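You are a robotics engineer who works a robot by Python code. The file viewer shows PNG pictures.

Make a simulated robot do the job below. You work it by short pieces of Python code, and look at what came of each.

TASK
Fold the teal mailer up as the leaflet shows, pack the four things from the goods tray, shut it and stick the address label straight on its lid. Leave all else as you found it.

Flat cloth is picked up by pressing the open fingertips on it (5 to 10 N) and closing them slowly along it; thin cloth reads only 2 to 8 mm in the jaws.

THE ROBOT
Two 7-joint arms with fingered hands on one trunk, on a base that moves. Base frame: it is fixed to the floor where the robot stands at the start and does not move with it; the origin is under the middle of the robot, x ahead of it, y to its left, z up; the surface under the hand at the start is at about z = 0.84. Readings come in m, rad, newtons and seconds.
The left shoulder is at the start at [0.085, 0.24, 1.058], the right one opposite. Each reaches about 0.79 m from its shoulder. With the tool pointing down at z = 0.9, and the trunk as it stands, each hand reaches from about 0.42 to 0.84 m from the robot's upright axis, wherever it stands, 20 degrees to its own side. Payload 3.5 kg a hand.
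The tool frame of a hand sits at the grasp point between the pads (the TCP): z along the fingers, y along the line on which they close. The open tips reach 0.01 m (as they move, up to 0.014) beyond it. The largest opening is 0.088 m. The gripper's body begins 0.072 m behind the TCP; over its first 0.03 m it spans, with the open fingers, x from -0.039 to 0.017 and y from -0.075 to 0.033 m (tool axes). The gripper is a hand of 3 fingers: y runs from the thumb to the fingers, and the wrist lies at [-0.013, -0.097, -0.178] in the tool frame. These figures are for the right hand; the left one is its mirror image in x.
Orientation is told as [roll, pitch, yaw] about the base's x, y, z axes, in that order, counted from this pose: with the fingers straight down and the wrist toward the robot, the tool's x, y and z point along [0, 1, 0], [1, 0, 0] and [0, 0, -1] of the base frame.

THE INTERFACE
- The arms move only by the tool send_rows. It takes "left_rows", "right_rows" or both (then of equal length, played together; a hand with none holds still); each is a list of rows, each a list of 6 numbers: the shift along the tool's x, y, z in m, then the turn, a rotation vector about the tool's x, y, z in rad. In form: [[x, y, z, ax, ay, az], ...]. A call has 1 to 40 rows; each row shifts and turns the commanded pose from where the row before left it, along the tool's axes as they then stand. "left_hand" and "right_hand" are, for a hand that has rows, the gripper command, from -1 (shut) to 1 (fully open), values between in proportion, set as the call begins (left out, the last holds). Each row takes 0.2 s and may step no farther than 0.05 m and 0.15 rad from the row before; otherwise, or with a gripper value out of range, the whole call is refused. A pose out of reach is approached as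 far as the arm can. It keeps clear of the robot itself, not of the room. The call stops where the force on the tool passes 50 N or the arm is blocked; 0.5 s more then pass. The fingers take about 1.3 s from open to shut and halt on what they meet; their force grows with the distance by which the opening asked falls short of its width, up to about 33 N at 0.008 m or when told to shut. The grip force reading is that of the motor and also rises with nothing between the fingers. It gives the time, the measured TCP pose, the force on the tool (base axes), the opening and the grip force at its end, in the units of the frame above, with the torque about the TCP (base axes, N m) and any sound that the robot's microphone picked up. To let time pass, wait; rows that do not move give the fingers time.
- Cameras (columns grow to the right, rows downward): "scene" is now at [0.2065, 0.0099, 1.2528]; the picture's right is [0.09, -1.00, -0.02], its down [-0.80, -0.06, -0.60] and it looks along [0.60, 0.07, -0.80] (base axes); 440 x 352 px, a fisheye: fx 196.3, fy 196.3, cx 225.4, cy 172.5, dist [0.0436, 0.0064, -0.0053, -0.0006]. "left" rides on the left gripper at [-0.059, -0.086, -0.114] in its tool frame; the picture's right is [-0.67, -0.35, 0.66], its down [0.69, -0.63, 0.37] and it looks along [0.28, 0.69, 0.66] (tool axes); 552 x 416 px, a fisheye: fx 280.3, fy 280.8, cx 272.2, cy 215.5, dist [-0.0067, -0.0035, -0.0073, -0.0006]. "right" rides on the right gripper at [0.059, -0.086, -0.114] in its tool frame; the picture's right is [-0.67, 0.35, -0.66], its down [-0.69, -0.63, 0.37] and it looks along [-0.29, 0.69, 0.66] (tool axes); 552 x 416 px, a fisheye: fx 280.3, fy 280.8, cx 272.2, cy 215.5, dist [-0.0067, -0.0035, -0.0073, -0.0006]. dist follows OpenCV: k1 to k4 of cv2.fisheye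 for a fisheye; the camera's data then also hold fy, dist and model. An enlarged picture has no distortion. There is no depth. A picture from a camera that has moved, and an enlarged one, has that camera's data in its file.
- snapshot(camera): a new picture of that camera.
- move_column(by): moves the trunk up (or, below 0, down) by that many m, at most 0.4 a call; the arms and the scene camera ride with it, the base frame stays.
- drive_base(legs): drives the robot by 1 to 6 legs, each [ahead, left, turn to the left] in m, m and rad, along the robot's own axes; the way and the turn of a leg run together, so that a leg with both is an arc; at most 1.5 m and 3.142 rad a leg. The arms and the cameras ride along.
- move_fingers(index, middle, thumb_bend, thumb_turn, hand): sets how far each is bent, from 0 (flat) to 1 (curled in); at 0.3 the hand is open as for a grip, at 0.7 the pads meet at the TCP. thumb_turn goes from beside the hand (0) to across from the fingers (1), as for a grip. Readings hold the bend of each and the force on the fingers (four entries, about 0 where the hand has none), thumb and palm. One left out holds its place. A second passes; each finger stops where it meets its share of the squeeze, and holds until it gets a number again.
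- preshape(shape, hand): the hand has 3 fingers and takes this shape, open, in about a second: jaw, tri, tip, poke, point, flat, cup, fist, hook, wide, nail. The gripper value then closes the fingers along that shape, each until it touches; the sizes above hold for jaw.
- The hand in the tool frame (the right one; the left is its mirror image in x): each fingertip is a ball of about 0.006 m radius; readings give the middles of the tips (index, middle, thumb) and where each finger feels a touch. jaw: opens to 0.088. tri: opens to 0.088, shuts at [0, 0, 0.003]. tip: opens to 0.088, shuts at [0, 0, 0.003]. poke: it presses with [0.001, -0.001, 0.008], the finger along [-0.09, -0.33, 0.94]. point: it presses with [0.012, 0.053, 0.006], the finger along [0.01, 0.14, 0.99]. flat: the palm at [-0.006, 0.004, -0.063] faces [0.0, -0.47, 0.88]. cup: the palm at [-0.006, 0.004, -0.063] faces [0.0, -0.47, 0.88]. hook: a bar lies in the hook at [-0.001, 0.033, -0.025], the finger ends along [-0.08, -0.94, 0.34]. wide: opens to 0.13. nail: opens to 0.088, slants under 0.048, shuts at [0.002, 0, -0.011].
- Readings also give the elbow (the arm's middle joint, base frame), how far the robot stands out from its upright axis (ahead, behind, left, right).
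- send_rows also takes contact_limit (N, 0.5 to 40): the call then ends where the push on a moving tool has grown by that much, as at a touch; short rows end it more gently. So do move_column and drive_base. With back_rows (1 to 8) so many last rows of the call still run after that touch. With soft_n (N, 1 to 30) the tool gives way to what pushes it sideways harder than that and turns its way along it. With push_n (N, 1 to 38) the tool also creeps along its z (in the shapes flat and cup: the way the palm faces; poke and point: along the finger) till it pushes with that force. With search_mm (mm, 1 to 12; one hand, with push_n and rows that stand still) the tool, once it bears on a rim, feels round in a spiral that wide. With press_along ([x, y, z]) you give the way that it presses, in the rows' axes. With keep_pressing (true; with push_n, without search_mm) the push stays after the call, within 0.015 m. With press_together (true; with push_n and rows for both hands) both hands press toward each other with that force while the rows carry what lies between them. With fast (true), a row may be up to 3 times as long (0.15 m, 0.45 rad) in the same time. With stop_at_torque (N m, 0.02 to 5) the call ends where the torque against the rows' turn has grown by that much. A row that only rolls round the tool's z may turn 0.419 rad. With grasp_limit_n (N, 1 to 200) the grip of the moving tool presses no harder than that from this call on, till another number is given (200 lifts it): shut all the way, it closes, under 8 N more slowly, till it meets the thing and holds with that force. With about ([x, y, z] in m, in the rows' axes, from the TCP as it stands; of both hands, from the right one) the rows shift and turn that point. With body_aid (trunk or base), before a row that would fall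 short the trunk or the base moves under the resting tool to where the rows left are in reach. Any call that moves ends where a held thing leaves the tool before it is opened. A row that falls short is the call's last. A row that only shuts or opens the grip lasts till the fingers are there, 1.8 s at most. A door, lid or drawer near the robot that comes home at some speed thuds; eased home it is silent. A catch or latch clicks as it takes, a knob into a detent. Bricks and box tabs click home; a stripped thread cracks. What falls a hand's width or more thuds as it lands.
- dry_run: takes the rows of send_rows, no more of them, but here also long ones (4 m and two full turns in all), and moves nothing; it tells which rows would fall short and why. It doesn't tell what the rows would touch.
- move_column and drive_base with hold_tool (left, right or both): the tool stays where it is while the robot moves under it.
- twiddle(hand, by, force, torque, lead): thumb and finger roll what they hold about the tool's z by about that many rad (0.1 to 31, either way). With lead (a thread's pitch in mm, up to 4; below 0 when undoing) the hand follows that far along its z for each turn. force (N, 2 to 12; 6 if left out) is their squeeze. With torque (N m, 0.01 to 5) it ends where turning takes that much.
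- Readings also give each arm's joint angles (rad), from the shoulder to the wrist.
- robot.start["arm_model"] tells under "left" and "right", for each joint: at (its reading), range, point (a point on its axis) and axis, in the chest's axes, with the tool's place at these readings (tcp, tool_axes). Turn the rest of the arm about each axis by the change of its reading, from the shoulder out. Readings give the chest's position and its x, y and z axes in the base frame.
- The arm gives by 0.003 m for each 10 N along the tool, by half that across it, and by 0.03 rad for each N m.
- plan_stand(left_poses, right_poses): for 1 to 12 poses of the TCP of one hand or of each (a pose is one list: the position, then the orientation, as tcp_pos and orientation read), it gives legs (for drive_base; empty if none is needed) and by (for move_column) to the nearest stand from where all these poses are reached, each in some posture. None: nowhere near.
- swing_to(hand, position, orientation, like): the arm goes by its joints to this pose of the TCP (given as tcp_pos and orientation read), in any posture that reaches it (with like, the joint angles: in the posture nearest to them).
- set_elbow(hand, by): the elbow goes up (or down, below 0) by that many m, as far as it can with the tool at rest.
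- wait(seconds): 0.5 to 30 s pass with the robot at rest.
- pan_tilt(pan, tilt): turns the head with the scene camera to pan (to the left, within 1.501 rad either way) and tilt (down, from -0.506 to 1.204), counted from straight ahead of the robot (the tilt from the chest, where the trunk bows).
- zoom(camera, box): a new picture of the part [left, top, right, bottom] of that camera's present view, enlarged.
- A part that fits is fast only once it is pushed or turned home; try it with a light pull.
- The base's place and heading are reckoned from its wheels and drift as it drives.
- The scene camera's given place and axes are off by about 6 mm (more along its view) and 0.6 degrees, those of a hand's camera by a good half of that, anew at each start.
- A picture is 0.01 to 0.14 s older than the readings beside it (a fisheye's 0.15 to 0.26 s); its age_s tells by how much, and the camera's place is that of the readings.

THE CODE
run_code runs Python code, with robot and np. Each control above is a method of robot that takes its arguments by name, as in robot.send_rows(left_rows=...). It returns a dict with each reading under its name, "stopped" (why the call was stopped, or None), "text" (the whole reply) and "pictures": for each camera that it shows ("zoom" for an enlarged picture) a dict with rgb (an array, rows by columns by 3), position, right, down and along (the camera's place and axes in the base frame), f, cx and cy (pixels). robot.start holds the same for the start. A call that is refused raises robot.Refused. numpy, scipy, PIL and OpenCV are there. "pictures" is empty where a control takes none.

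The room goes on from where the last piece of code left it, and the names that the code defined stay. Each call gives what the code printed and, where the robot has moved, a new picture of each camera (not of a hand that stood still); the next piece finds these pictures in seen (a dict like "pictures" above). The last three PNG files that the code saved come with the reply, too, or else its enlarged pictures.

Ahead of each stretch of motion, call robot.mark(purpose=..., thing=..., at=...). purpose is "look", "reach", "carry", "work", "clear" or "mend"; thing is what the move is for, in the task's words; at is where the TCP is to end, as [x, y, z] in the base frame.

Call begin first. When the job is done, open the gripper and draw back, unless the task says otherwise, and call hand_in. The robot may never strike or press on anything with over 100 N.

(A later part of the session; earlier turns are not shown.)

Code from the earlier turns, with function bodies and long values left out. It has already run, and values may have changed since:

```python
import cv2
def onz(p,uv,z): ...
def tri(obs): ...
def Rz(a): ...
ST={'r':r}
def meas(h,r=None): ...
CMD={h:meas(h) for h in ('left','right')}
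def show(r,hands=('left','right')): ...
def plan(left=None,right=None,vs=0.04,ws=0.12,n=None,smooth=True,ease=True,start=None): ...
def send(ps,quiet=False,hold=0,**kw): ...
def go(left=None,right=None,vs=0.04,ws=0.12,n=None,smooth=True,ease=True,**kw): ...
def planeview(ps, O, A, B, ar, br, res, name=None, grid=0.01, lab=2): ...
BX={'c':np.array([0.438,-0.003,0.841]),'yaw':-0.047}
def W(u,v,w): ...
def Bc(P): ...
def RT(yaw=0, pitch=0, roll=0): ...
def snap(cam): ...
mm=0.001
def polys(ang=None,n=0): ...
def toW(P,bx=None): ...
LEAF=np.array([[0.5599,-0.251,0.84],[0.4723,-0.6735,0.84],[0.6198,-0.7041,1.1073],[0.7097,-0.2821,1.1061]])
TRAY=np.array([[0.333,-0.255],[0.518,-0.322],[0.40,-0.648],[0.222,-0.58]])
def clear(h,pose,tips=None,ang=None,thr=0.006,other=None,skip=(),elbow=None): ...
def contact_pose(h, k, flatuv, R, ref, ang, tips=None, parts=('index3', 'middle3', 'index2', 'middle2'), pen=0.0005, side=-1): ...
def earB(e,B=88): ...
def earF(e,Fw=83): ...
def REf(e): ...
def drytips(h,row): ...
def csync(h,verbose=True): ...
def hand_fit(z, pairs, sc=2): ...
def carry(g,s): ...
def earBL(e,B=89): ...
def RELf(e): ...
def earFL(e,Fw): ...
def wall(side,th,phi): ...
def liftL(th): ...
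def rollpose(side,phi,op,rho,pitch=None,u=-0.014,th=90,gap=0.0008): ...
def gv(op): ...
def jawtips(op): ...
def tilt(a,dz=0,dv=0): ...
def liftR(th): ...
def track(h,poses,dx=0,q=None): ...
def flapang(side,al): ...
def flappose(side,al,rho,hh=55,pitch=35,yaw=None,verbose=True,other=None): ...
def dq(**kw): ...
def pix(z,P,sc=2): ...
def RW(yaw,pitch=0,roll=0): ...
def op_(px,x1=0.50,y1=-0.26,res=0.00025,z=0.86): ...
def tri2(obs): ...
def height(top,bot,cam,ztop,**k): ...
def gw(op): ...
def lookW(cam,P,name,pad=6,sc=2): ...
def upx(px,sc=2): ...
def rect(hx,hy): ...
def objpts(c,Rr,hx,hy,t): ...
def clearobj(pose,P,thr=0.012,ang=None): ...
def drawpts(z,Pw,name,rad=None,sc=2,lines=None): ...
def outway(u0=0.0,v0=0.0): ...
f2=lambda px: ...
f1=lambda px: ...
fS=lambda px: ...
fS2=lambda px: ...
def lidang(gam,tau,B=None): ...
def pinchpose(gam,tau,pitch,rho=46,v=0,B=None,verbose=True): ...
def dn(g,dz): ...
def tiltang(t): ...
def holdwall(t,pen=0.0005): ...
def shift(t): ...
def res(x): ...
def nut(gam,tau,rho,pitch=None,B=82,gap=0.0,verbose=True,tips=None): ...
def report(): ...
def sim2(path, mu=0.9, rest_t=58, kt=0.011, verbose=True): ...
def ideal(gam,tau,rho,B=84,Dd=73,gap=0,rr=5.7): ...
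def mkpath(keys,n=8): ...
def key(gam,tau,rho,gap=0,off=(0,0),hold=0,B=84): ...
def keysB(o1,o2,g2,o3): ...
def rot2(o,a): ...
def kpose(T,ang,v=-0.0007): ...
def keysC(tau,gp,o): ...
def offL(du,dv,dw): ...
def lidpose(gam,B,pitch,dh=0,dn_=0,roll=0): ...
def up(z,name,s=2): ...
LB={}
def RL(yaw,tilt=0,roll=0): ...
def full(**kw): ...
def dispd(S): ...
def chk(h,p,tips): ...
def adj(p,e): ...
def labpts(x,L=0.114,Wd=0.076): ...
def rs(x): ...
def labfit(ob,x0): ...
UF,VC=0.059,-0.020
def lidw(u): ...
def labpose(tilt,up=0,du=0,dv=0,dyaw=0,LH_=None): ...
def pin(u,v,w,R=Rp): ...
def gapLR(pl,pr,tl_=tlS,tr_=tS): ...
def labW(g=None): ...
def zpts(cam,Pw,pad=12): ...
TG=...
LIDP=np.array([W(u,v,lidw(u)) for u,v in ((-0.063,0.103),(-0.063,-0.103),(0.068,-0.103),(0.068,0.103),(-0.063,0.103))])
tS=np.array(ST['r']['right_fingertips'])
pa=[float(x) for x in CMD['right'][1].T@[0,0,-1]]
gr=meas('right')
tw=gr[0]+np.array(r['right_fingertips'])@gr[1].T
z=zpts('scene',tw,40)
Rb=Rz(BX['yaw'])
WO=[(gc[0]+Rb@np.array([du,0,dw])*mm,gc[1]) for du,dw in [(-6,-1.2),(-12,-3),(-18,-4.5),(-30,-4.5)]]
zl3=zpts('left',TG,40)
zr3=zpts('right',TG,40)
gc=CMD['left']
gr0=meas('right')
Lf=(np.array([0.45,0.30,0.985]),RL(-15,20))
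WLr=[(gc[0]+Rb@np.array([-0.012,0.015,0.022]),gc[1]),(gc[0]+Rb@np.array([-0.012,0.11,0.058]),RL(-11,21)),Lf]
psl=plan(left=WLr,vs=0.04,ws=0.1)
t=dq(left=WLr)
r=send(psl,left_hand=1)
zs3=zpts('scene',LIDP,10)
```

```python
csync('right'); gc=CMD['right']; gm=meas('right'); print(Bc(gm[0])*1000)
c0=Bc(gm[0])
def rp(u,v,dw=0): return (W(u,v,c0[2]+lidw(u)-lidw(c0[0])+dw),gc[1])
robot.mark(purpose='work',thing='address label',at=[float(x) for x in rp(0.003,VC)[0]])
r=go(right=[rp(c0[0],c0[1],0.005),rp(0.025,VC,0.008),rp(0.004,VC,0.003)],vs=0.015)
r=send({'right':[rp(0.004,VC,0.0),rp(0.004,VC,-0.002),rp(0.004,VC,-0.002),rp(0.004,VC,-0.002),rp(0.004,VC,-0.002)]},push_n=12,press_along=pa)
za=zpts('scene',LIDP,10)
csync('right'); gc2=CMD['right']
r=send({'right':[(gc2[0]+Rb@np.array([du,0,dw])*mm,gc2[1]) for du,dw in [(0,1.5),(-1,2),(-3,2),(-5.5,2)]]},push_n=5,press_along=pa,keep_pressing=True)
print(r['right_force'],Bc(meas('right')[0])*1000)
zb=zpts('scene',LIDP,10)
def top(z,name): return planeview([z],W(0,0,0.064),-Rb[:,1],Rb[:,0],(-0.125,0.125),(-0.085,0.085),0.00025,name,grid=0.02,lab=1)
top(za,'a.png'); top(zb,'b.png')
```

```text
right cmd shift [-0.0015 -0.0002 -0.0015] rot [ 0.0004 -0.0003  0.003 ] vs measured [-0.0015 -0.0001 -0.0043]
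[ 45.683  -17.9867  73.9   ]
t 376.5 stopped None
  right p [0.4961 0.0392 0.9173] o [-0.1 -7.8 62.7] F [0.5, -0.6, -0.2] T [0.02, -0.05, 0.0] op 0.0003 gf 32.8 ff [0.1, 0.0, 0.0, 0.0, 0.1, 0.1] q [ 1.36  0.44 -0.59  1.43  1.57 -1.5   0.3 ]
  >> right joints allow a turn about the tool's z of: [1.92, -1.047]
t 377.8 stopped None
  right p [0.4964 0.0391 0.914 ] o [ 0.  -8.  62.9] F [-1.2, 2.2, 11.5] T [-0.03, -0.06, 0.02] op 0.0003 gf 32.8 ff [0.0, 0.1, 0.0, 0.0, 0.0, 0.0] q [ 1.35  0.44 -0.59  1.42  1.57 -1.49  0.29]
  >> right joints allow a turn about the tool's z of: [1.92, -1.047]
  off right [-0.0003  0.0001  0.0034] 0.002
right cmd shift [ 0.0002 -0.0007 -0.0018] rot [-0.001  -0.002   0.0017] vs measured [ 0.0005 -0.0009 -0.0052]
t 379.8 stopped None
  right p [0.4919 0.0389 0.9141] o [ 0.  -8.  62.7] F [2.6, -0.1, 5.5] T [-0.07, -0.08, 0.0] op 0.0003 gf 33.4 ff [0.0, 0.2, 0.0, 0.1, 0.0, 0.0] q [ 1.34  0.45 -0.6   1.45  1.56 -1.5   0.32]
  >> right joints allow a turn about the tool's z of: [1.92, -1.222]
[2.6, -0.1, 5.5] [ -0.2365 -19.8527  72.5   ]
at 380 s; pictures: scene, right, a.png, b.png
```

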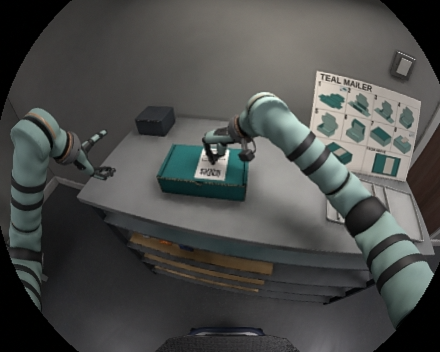

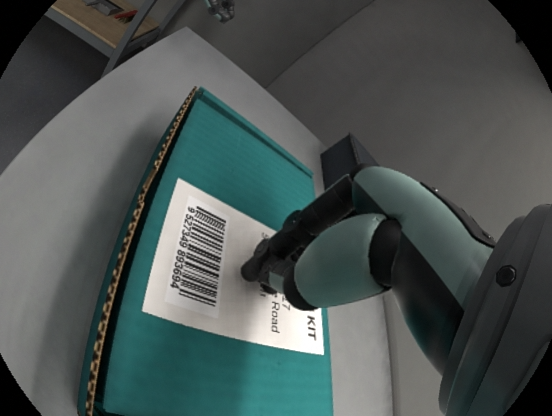

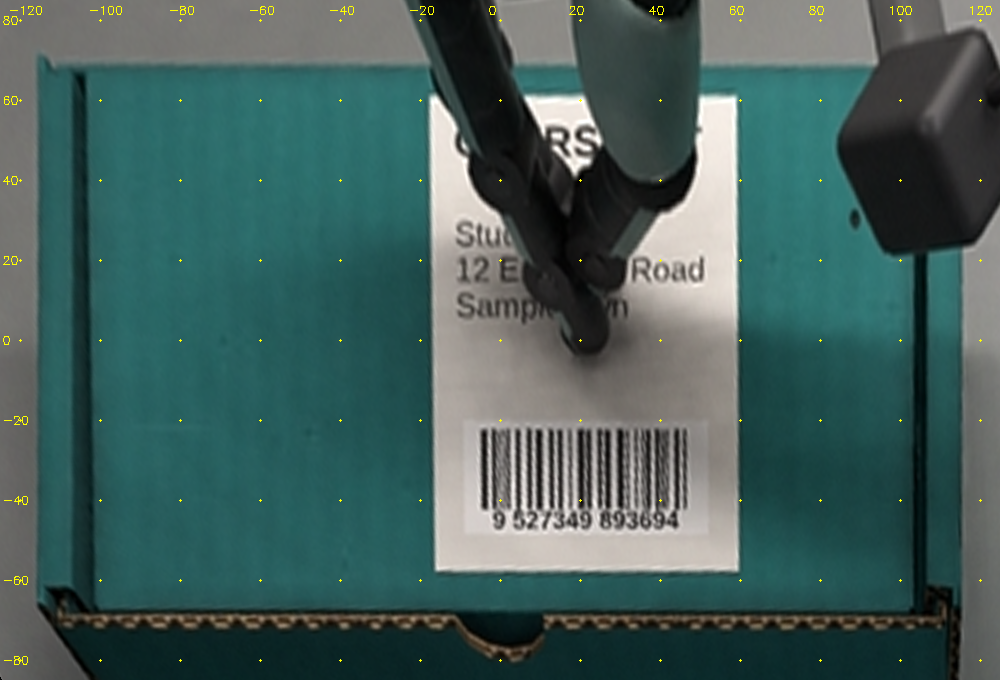

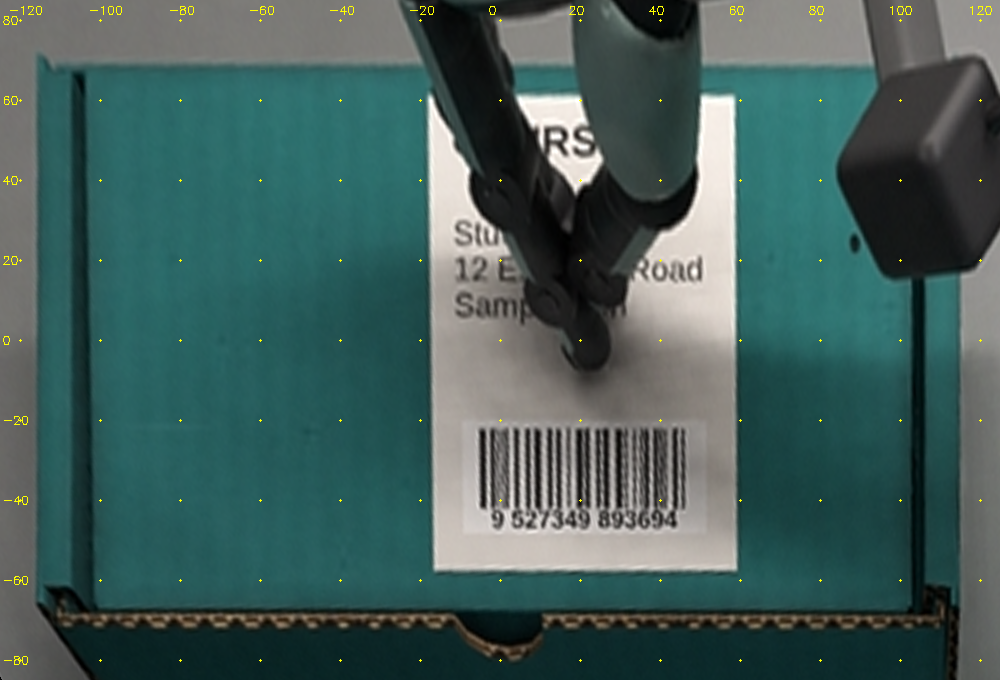

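```python
csync('right'); gc=CMD['right']; c0=Bc(gc[0])
pts=[(-0.02,VC),(-0.039,VC+0.004),(-0.041,0.003),(-0.033,0.008),(0.0,0.008),(0.04,0.008),(0.046,0.001),(0.046,VC),(0.046,-0.041),(0.04,-0.048),(0.0,-0.048),(-0.034,-0.048),(-0.041,-0.041),(-0.041,VC-0.004)]
WP=[rp(u,v) for u,v in pts]
ps=plan(right=WP,vs=0.013,smooth=False); print(len(ps['right']))
robot.mark(purpose='work',thing='address label',at=[float(x) for x in WP[-1][0]])
r=send(ps,push_n=7,press_along=pa)
print(Bc(meas('right')[0])*1000)
zb=zpts('scene',LIDP,10); v=top(zb,'b.png')
```

```text
right cmd shift [-0.0002 -0.     -0.0001] rot [-0.0012 -0.0026  0.0031] vs measured [-0.0006  0.0001 -0.0017]
25
t 387.9 stopped None
  right p [0.4496 0.0388 0.9114] o [ 0.  -8.  62.9] F [-0.6, -1.7, 6.7] T [-0.04, -0.02, -0.05] op 0.0003 gf 32.8 ff [0.1, 0.0, 0.0, 0.0, 0.0, 0.0] q [ 1.3   0.51 -0.64  1.65  1.55 -1.51  0.47]
  >> right joints allow a turn about the tool's z of: [1.745, -1.745]
  off right [-0.0002 -0.0004  0.002 ] 0.002
[-42.2025 -25.1582  69.8   ]
at 388 s; pictures: scene, right, b.png
```

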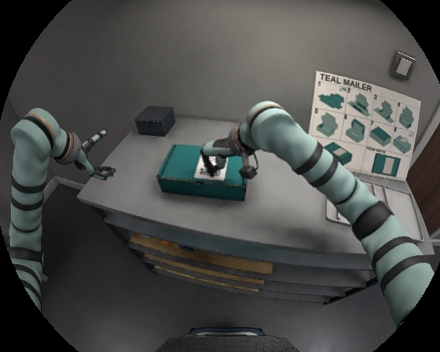

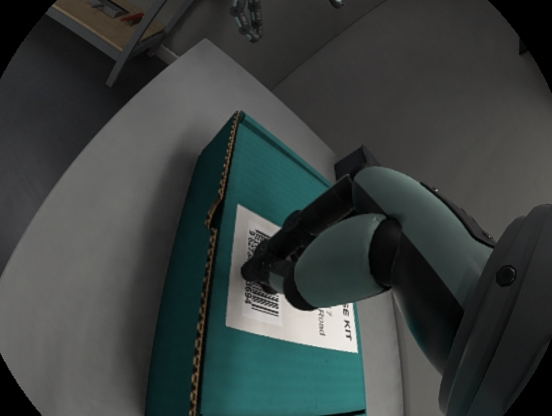

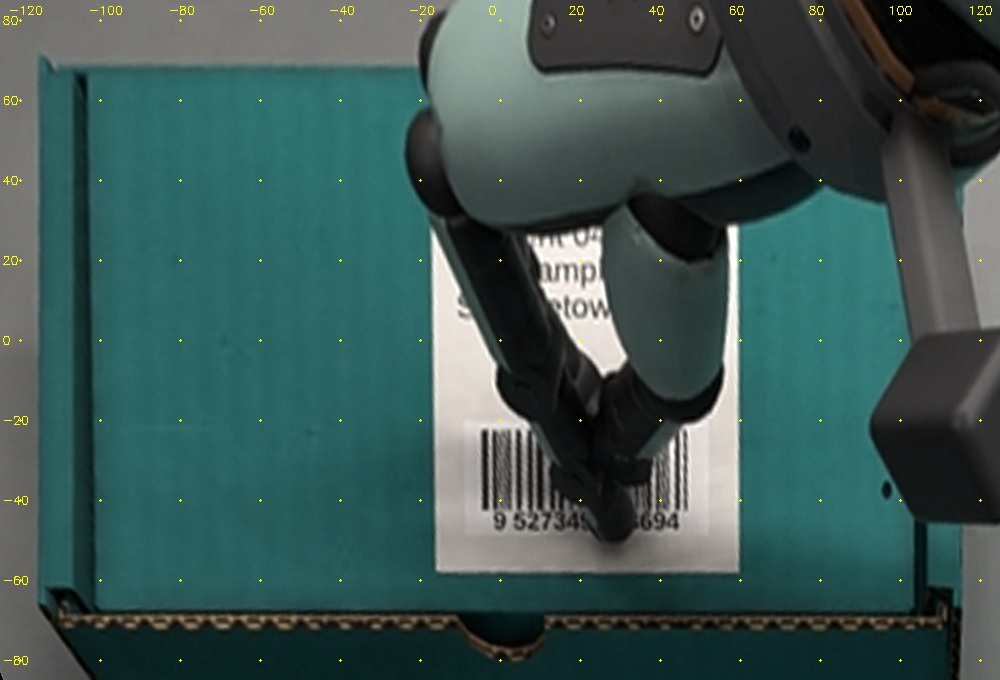

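```python
csync('right'); gc=CMD['right']
Rf=(W(-0.05,-0.19,0.17),RT(35,10))
WR=[(gc[0]+[0,0,0.025],gc[1]),(gc[0]+Rb@np.array([-0.003,-0.05,0.07]),RT(60,9)),Rf]
t=dq(right=WR); print(t); assert 'short' not in t
robot.mark(purpose='clear',thing='address label',at=[float(x) for x in Rf[0]])
r=go(right=WR,vs=0.03,ws=0.1,right_hand=1)
zb=zpts('scene',np.r_[LIDP,toW(polys()['base'])],8); up(zb,'s.png'); v=top(zb,'b.png')
zr4=zpts('right',np.r_[LIDP,toW(polys()['base'])],8); up(zr4,'r.png')
```

```text
right cmd shift [0.0015 0.0008 0.0006] rot [-0.0004 -0.001  -0.0001] vs measured [ 0.0016  0.0011 -0.0015]
every row is in reach
t 393.0 stopped None
  right p [ 0.421  -0.1248  1.0112] o [-0.1 -9.9 27.8] F [0.5, -0.8, -0.3] T [-0.01, 0.0, -0.01] op 0.13 gf 0.1 ff [0.1, 0.1, 0.0, 0.0, 0.1, 0.1] q [ 1.31  1.04 -0.52  2.12  1.66 -1.76  1.27]
  >> right joints allow a turn about the tool's z of: [1.222, -1.745]
at 395 s; pictures: scene, right, s.png, b.png, r.png
```

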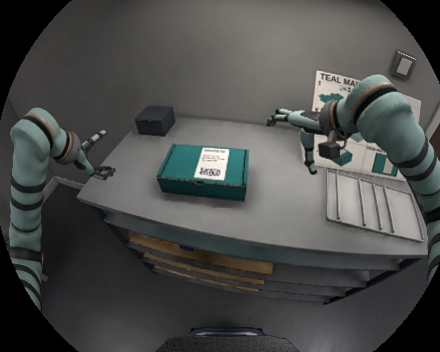

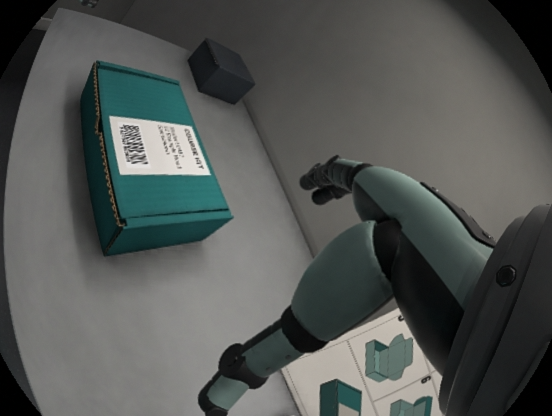

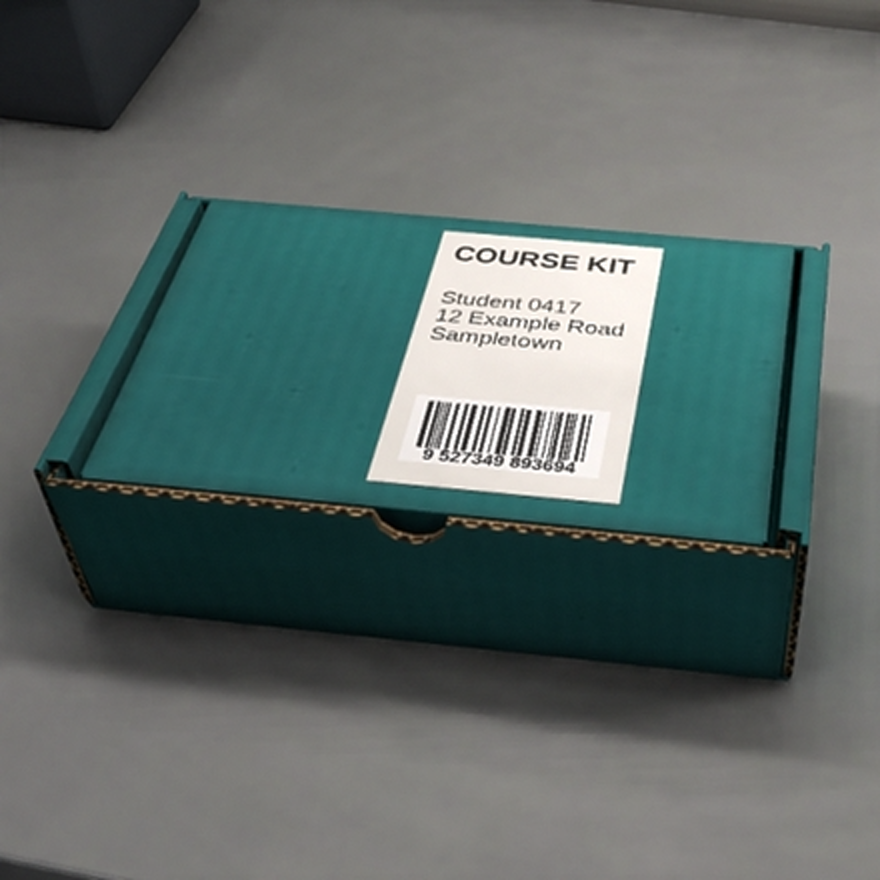

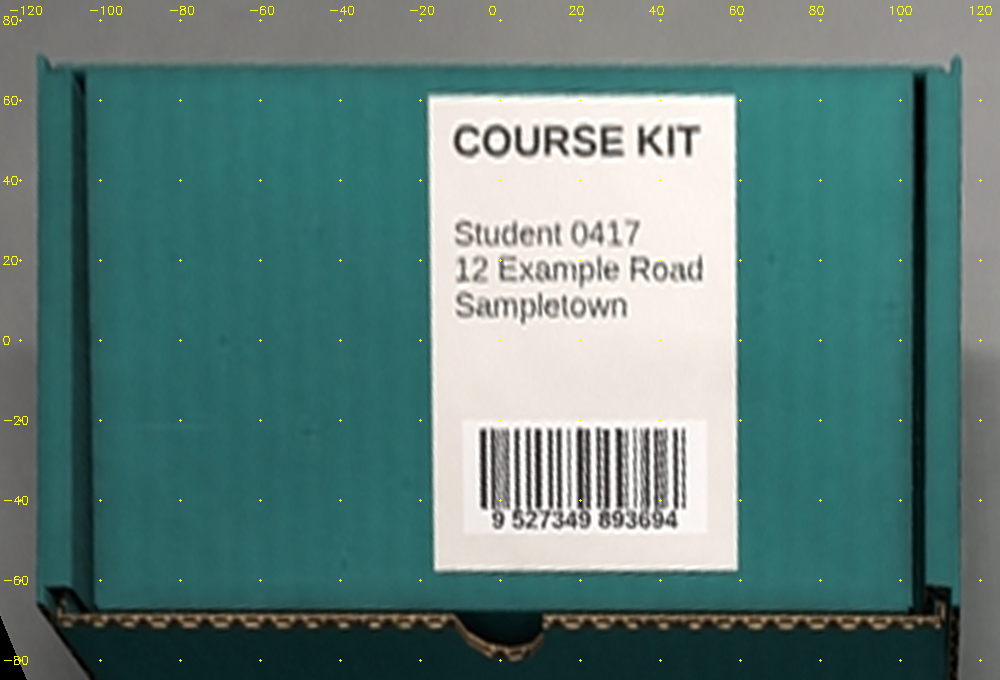

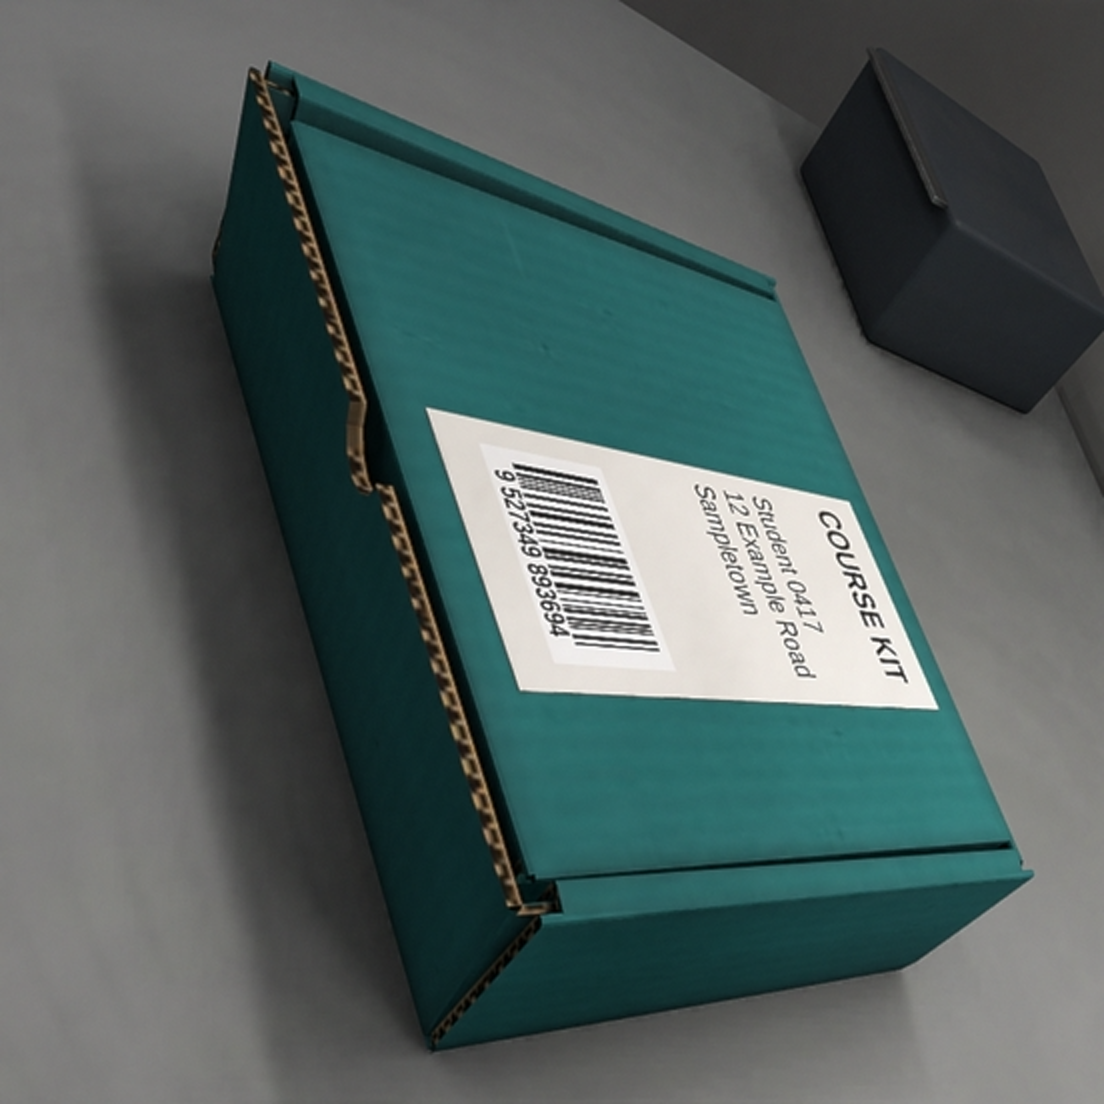

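```python
r=robot.wait(seconds=3); ST['r']=r
zr5=zpts('right',np.r_[LIDP,toW(polys()['base'])],8)
a=cv2.cvtColor(zr4['rgb'],cv2.COLOR_RGB2GRAY); b=cv2.cvtColor(zr5['rgb'],cv2.COLOR_RGB2GRAY)
P0=np.array([upx(p_) for p_ in [(427,407),(520,690),(938,709),(850,501),(291,123),(528,876),(1032,872)]],np.float32)
P1,st_,er=cv2.calcOpticalFlowPyrLK(a,b,P0,None); print(np.round(P1-P0,2))
C_=np.array([Bc(tri([(zr4,upx(p_)),(zb,upx(q_))])[0])*1000 for p_,q_ in [((427,407),(366,479)),((520,690),(621,504)),((938,709),(663,248)),((850,501),(444,231))]]); print(np.round(C_,1),C_.mean(0))
print('label yaw',[round(float(np.degrees(np.arctan2(*(C_[j]-C_[i])[[1,0]]))),2) for i,j in ((0,3),(1,2))])
print('dispenser foot',onz(zr4,upx((868,341)),0.8415),LB['footR'])
p=snap('scene'); drawpts(p,[np.r_[t_,0.85] for t_ in TRAY]+list(LEAF)+[LB['footR'],LB['footL']],'s.png',sc=3)
```

```text
[[-0.48 -0.33]
 [-0.3  -0.27]
 [-0.16 -0.24]
 [-0.17 -0.26]
 [-0.42 -0.38]
 [-0.23 -0.13]
 [-0.11 -0.13]]
[[-55.3  17.3  62.2]
 [-55.8 -59.5  62.6]
 [ 58.5 -58.9  66.4]
 [ 58.6  17.2  66.6]] [  1.4792 -20.9879  64.4366]
label yaw [-0.07, 0.31]
dispenser foot [0.7103 0.236  0.8415] [0.7098 0.2353 0.8415]
at 400 s; pictures: scene, s.png
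```

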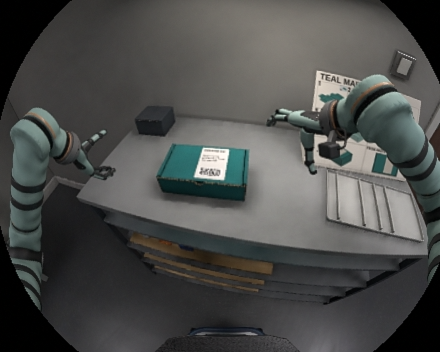

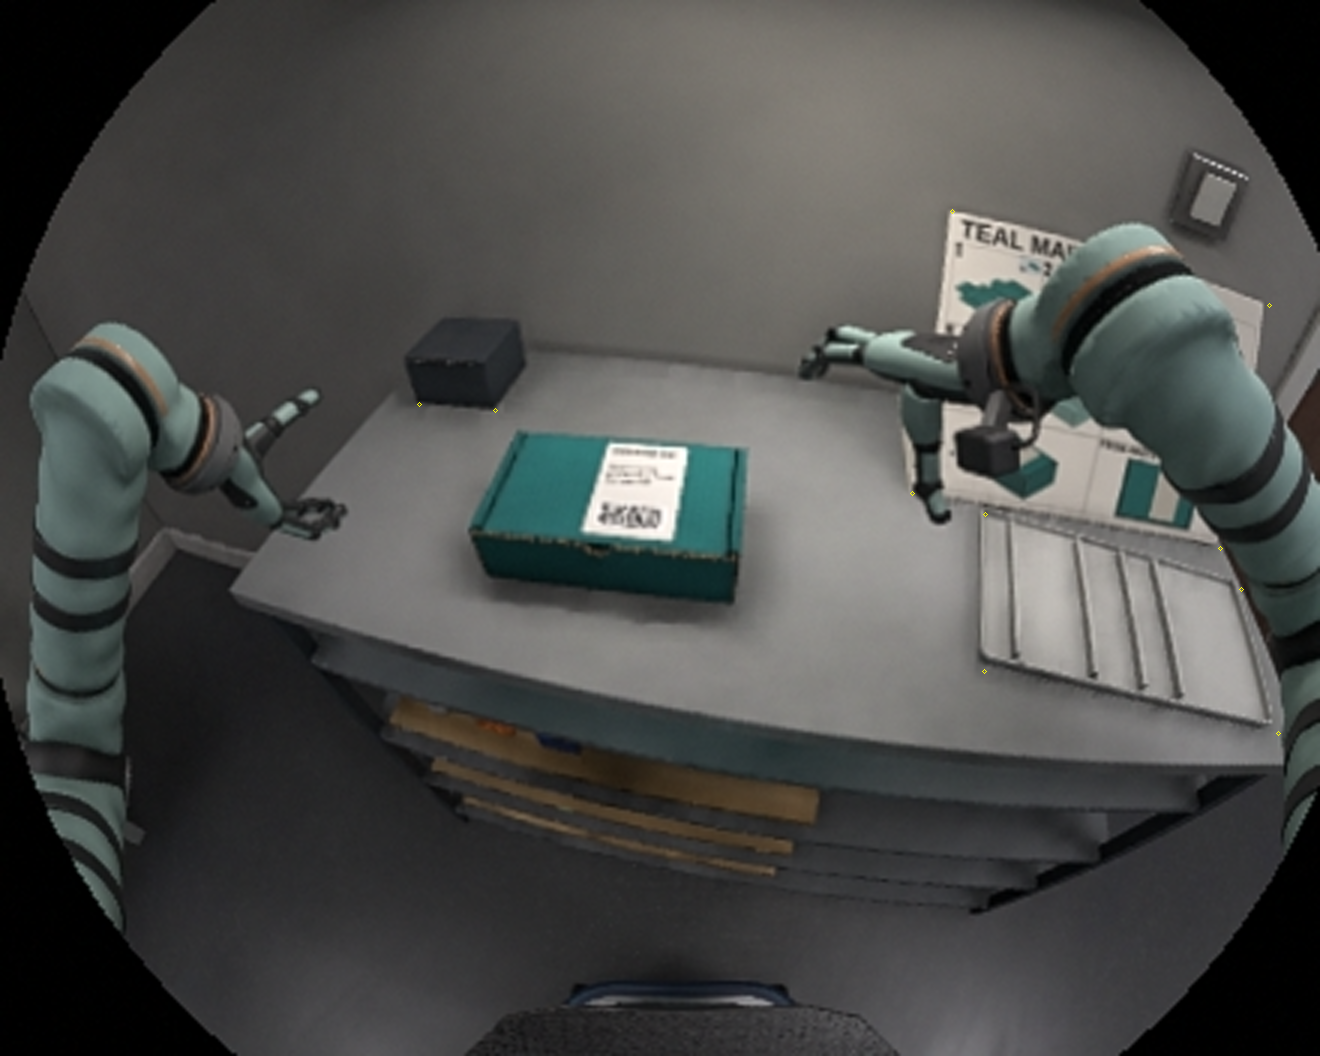

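Request:
hand_in()

```text
Handed in.
```

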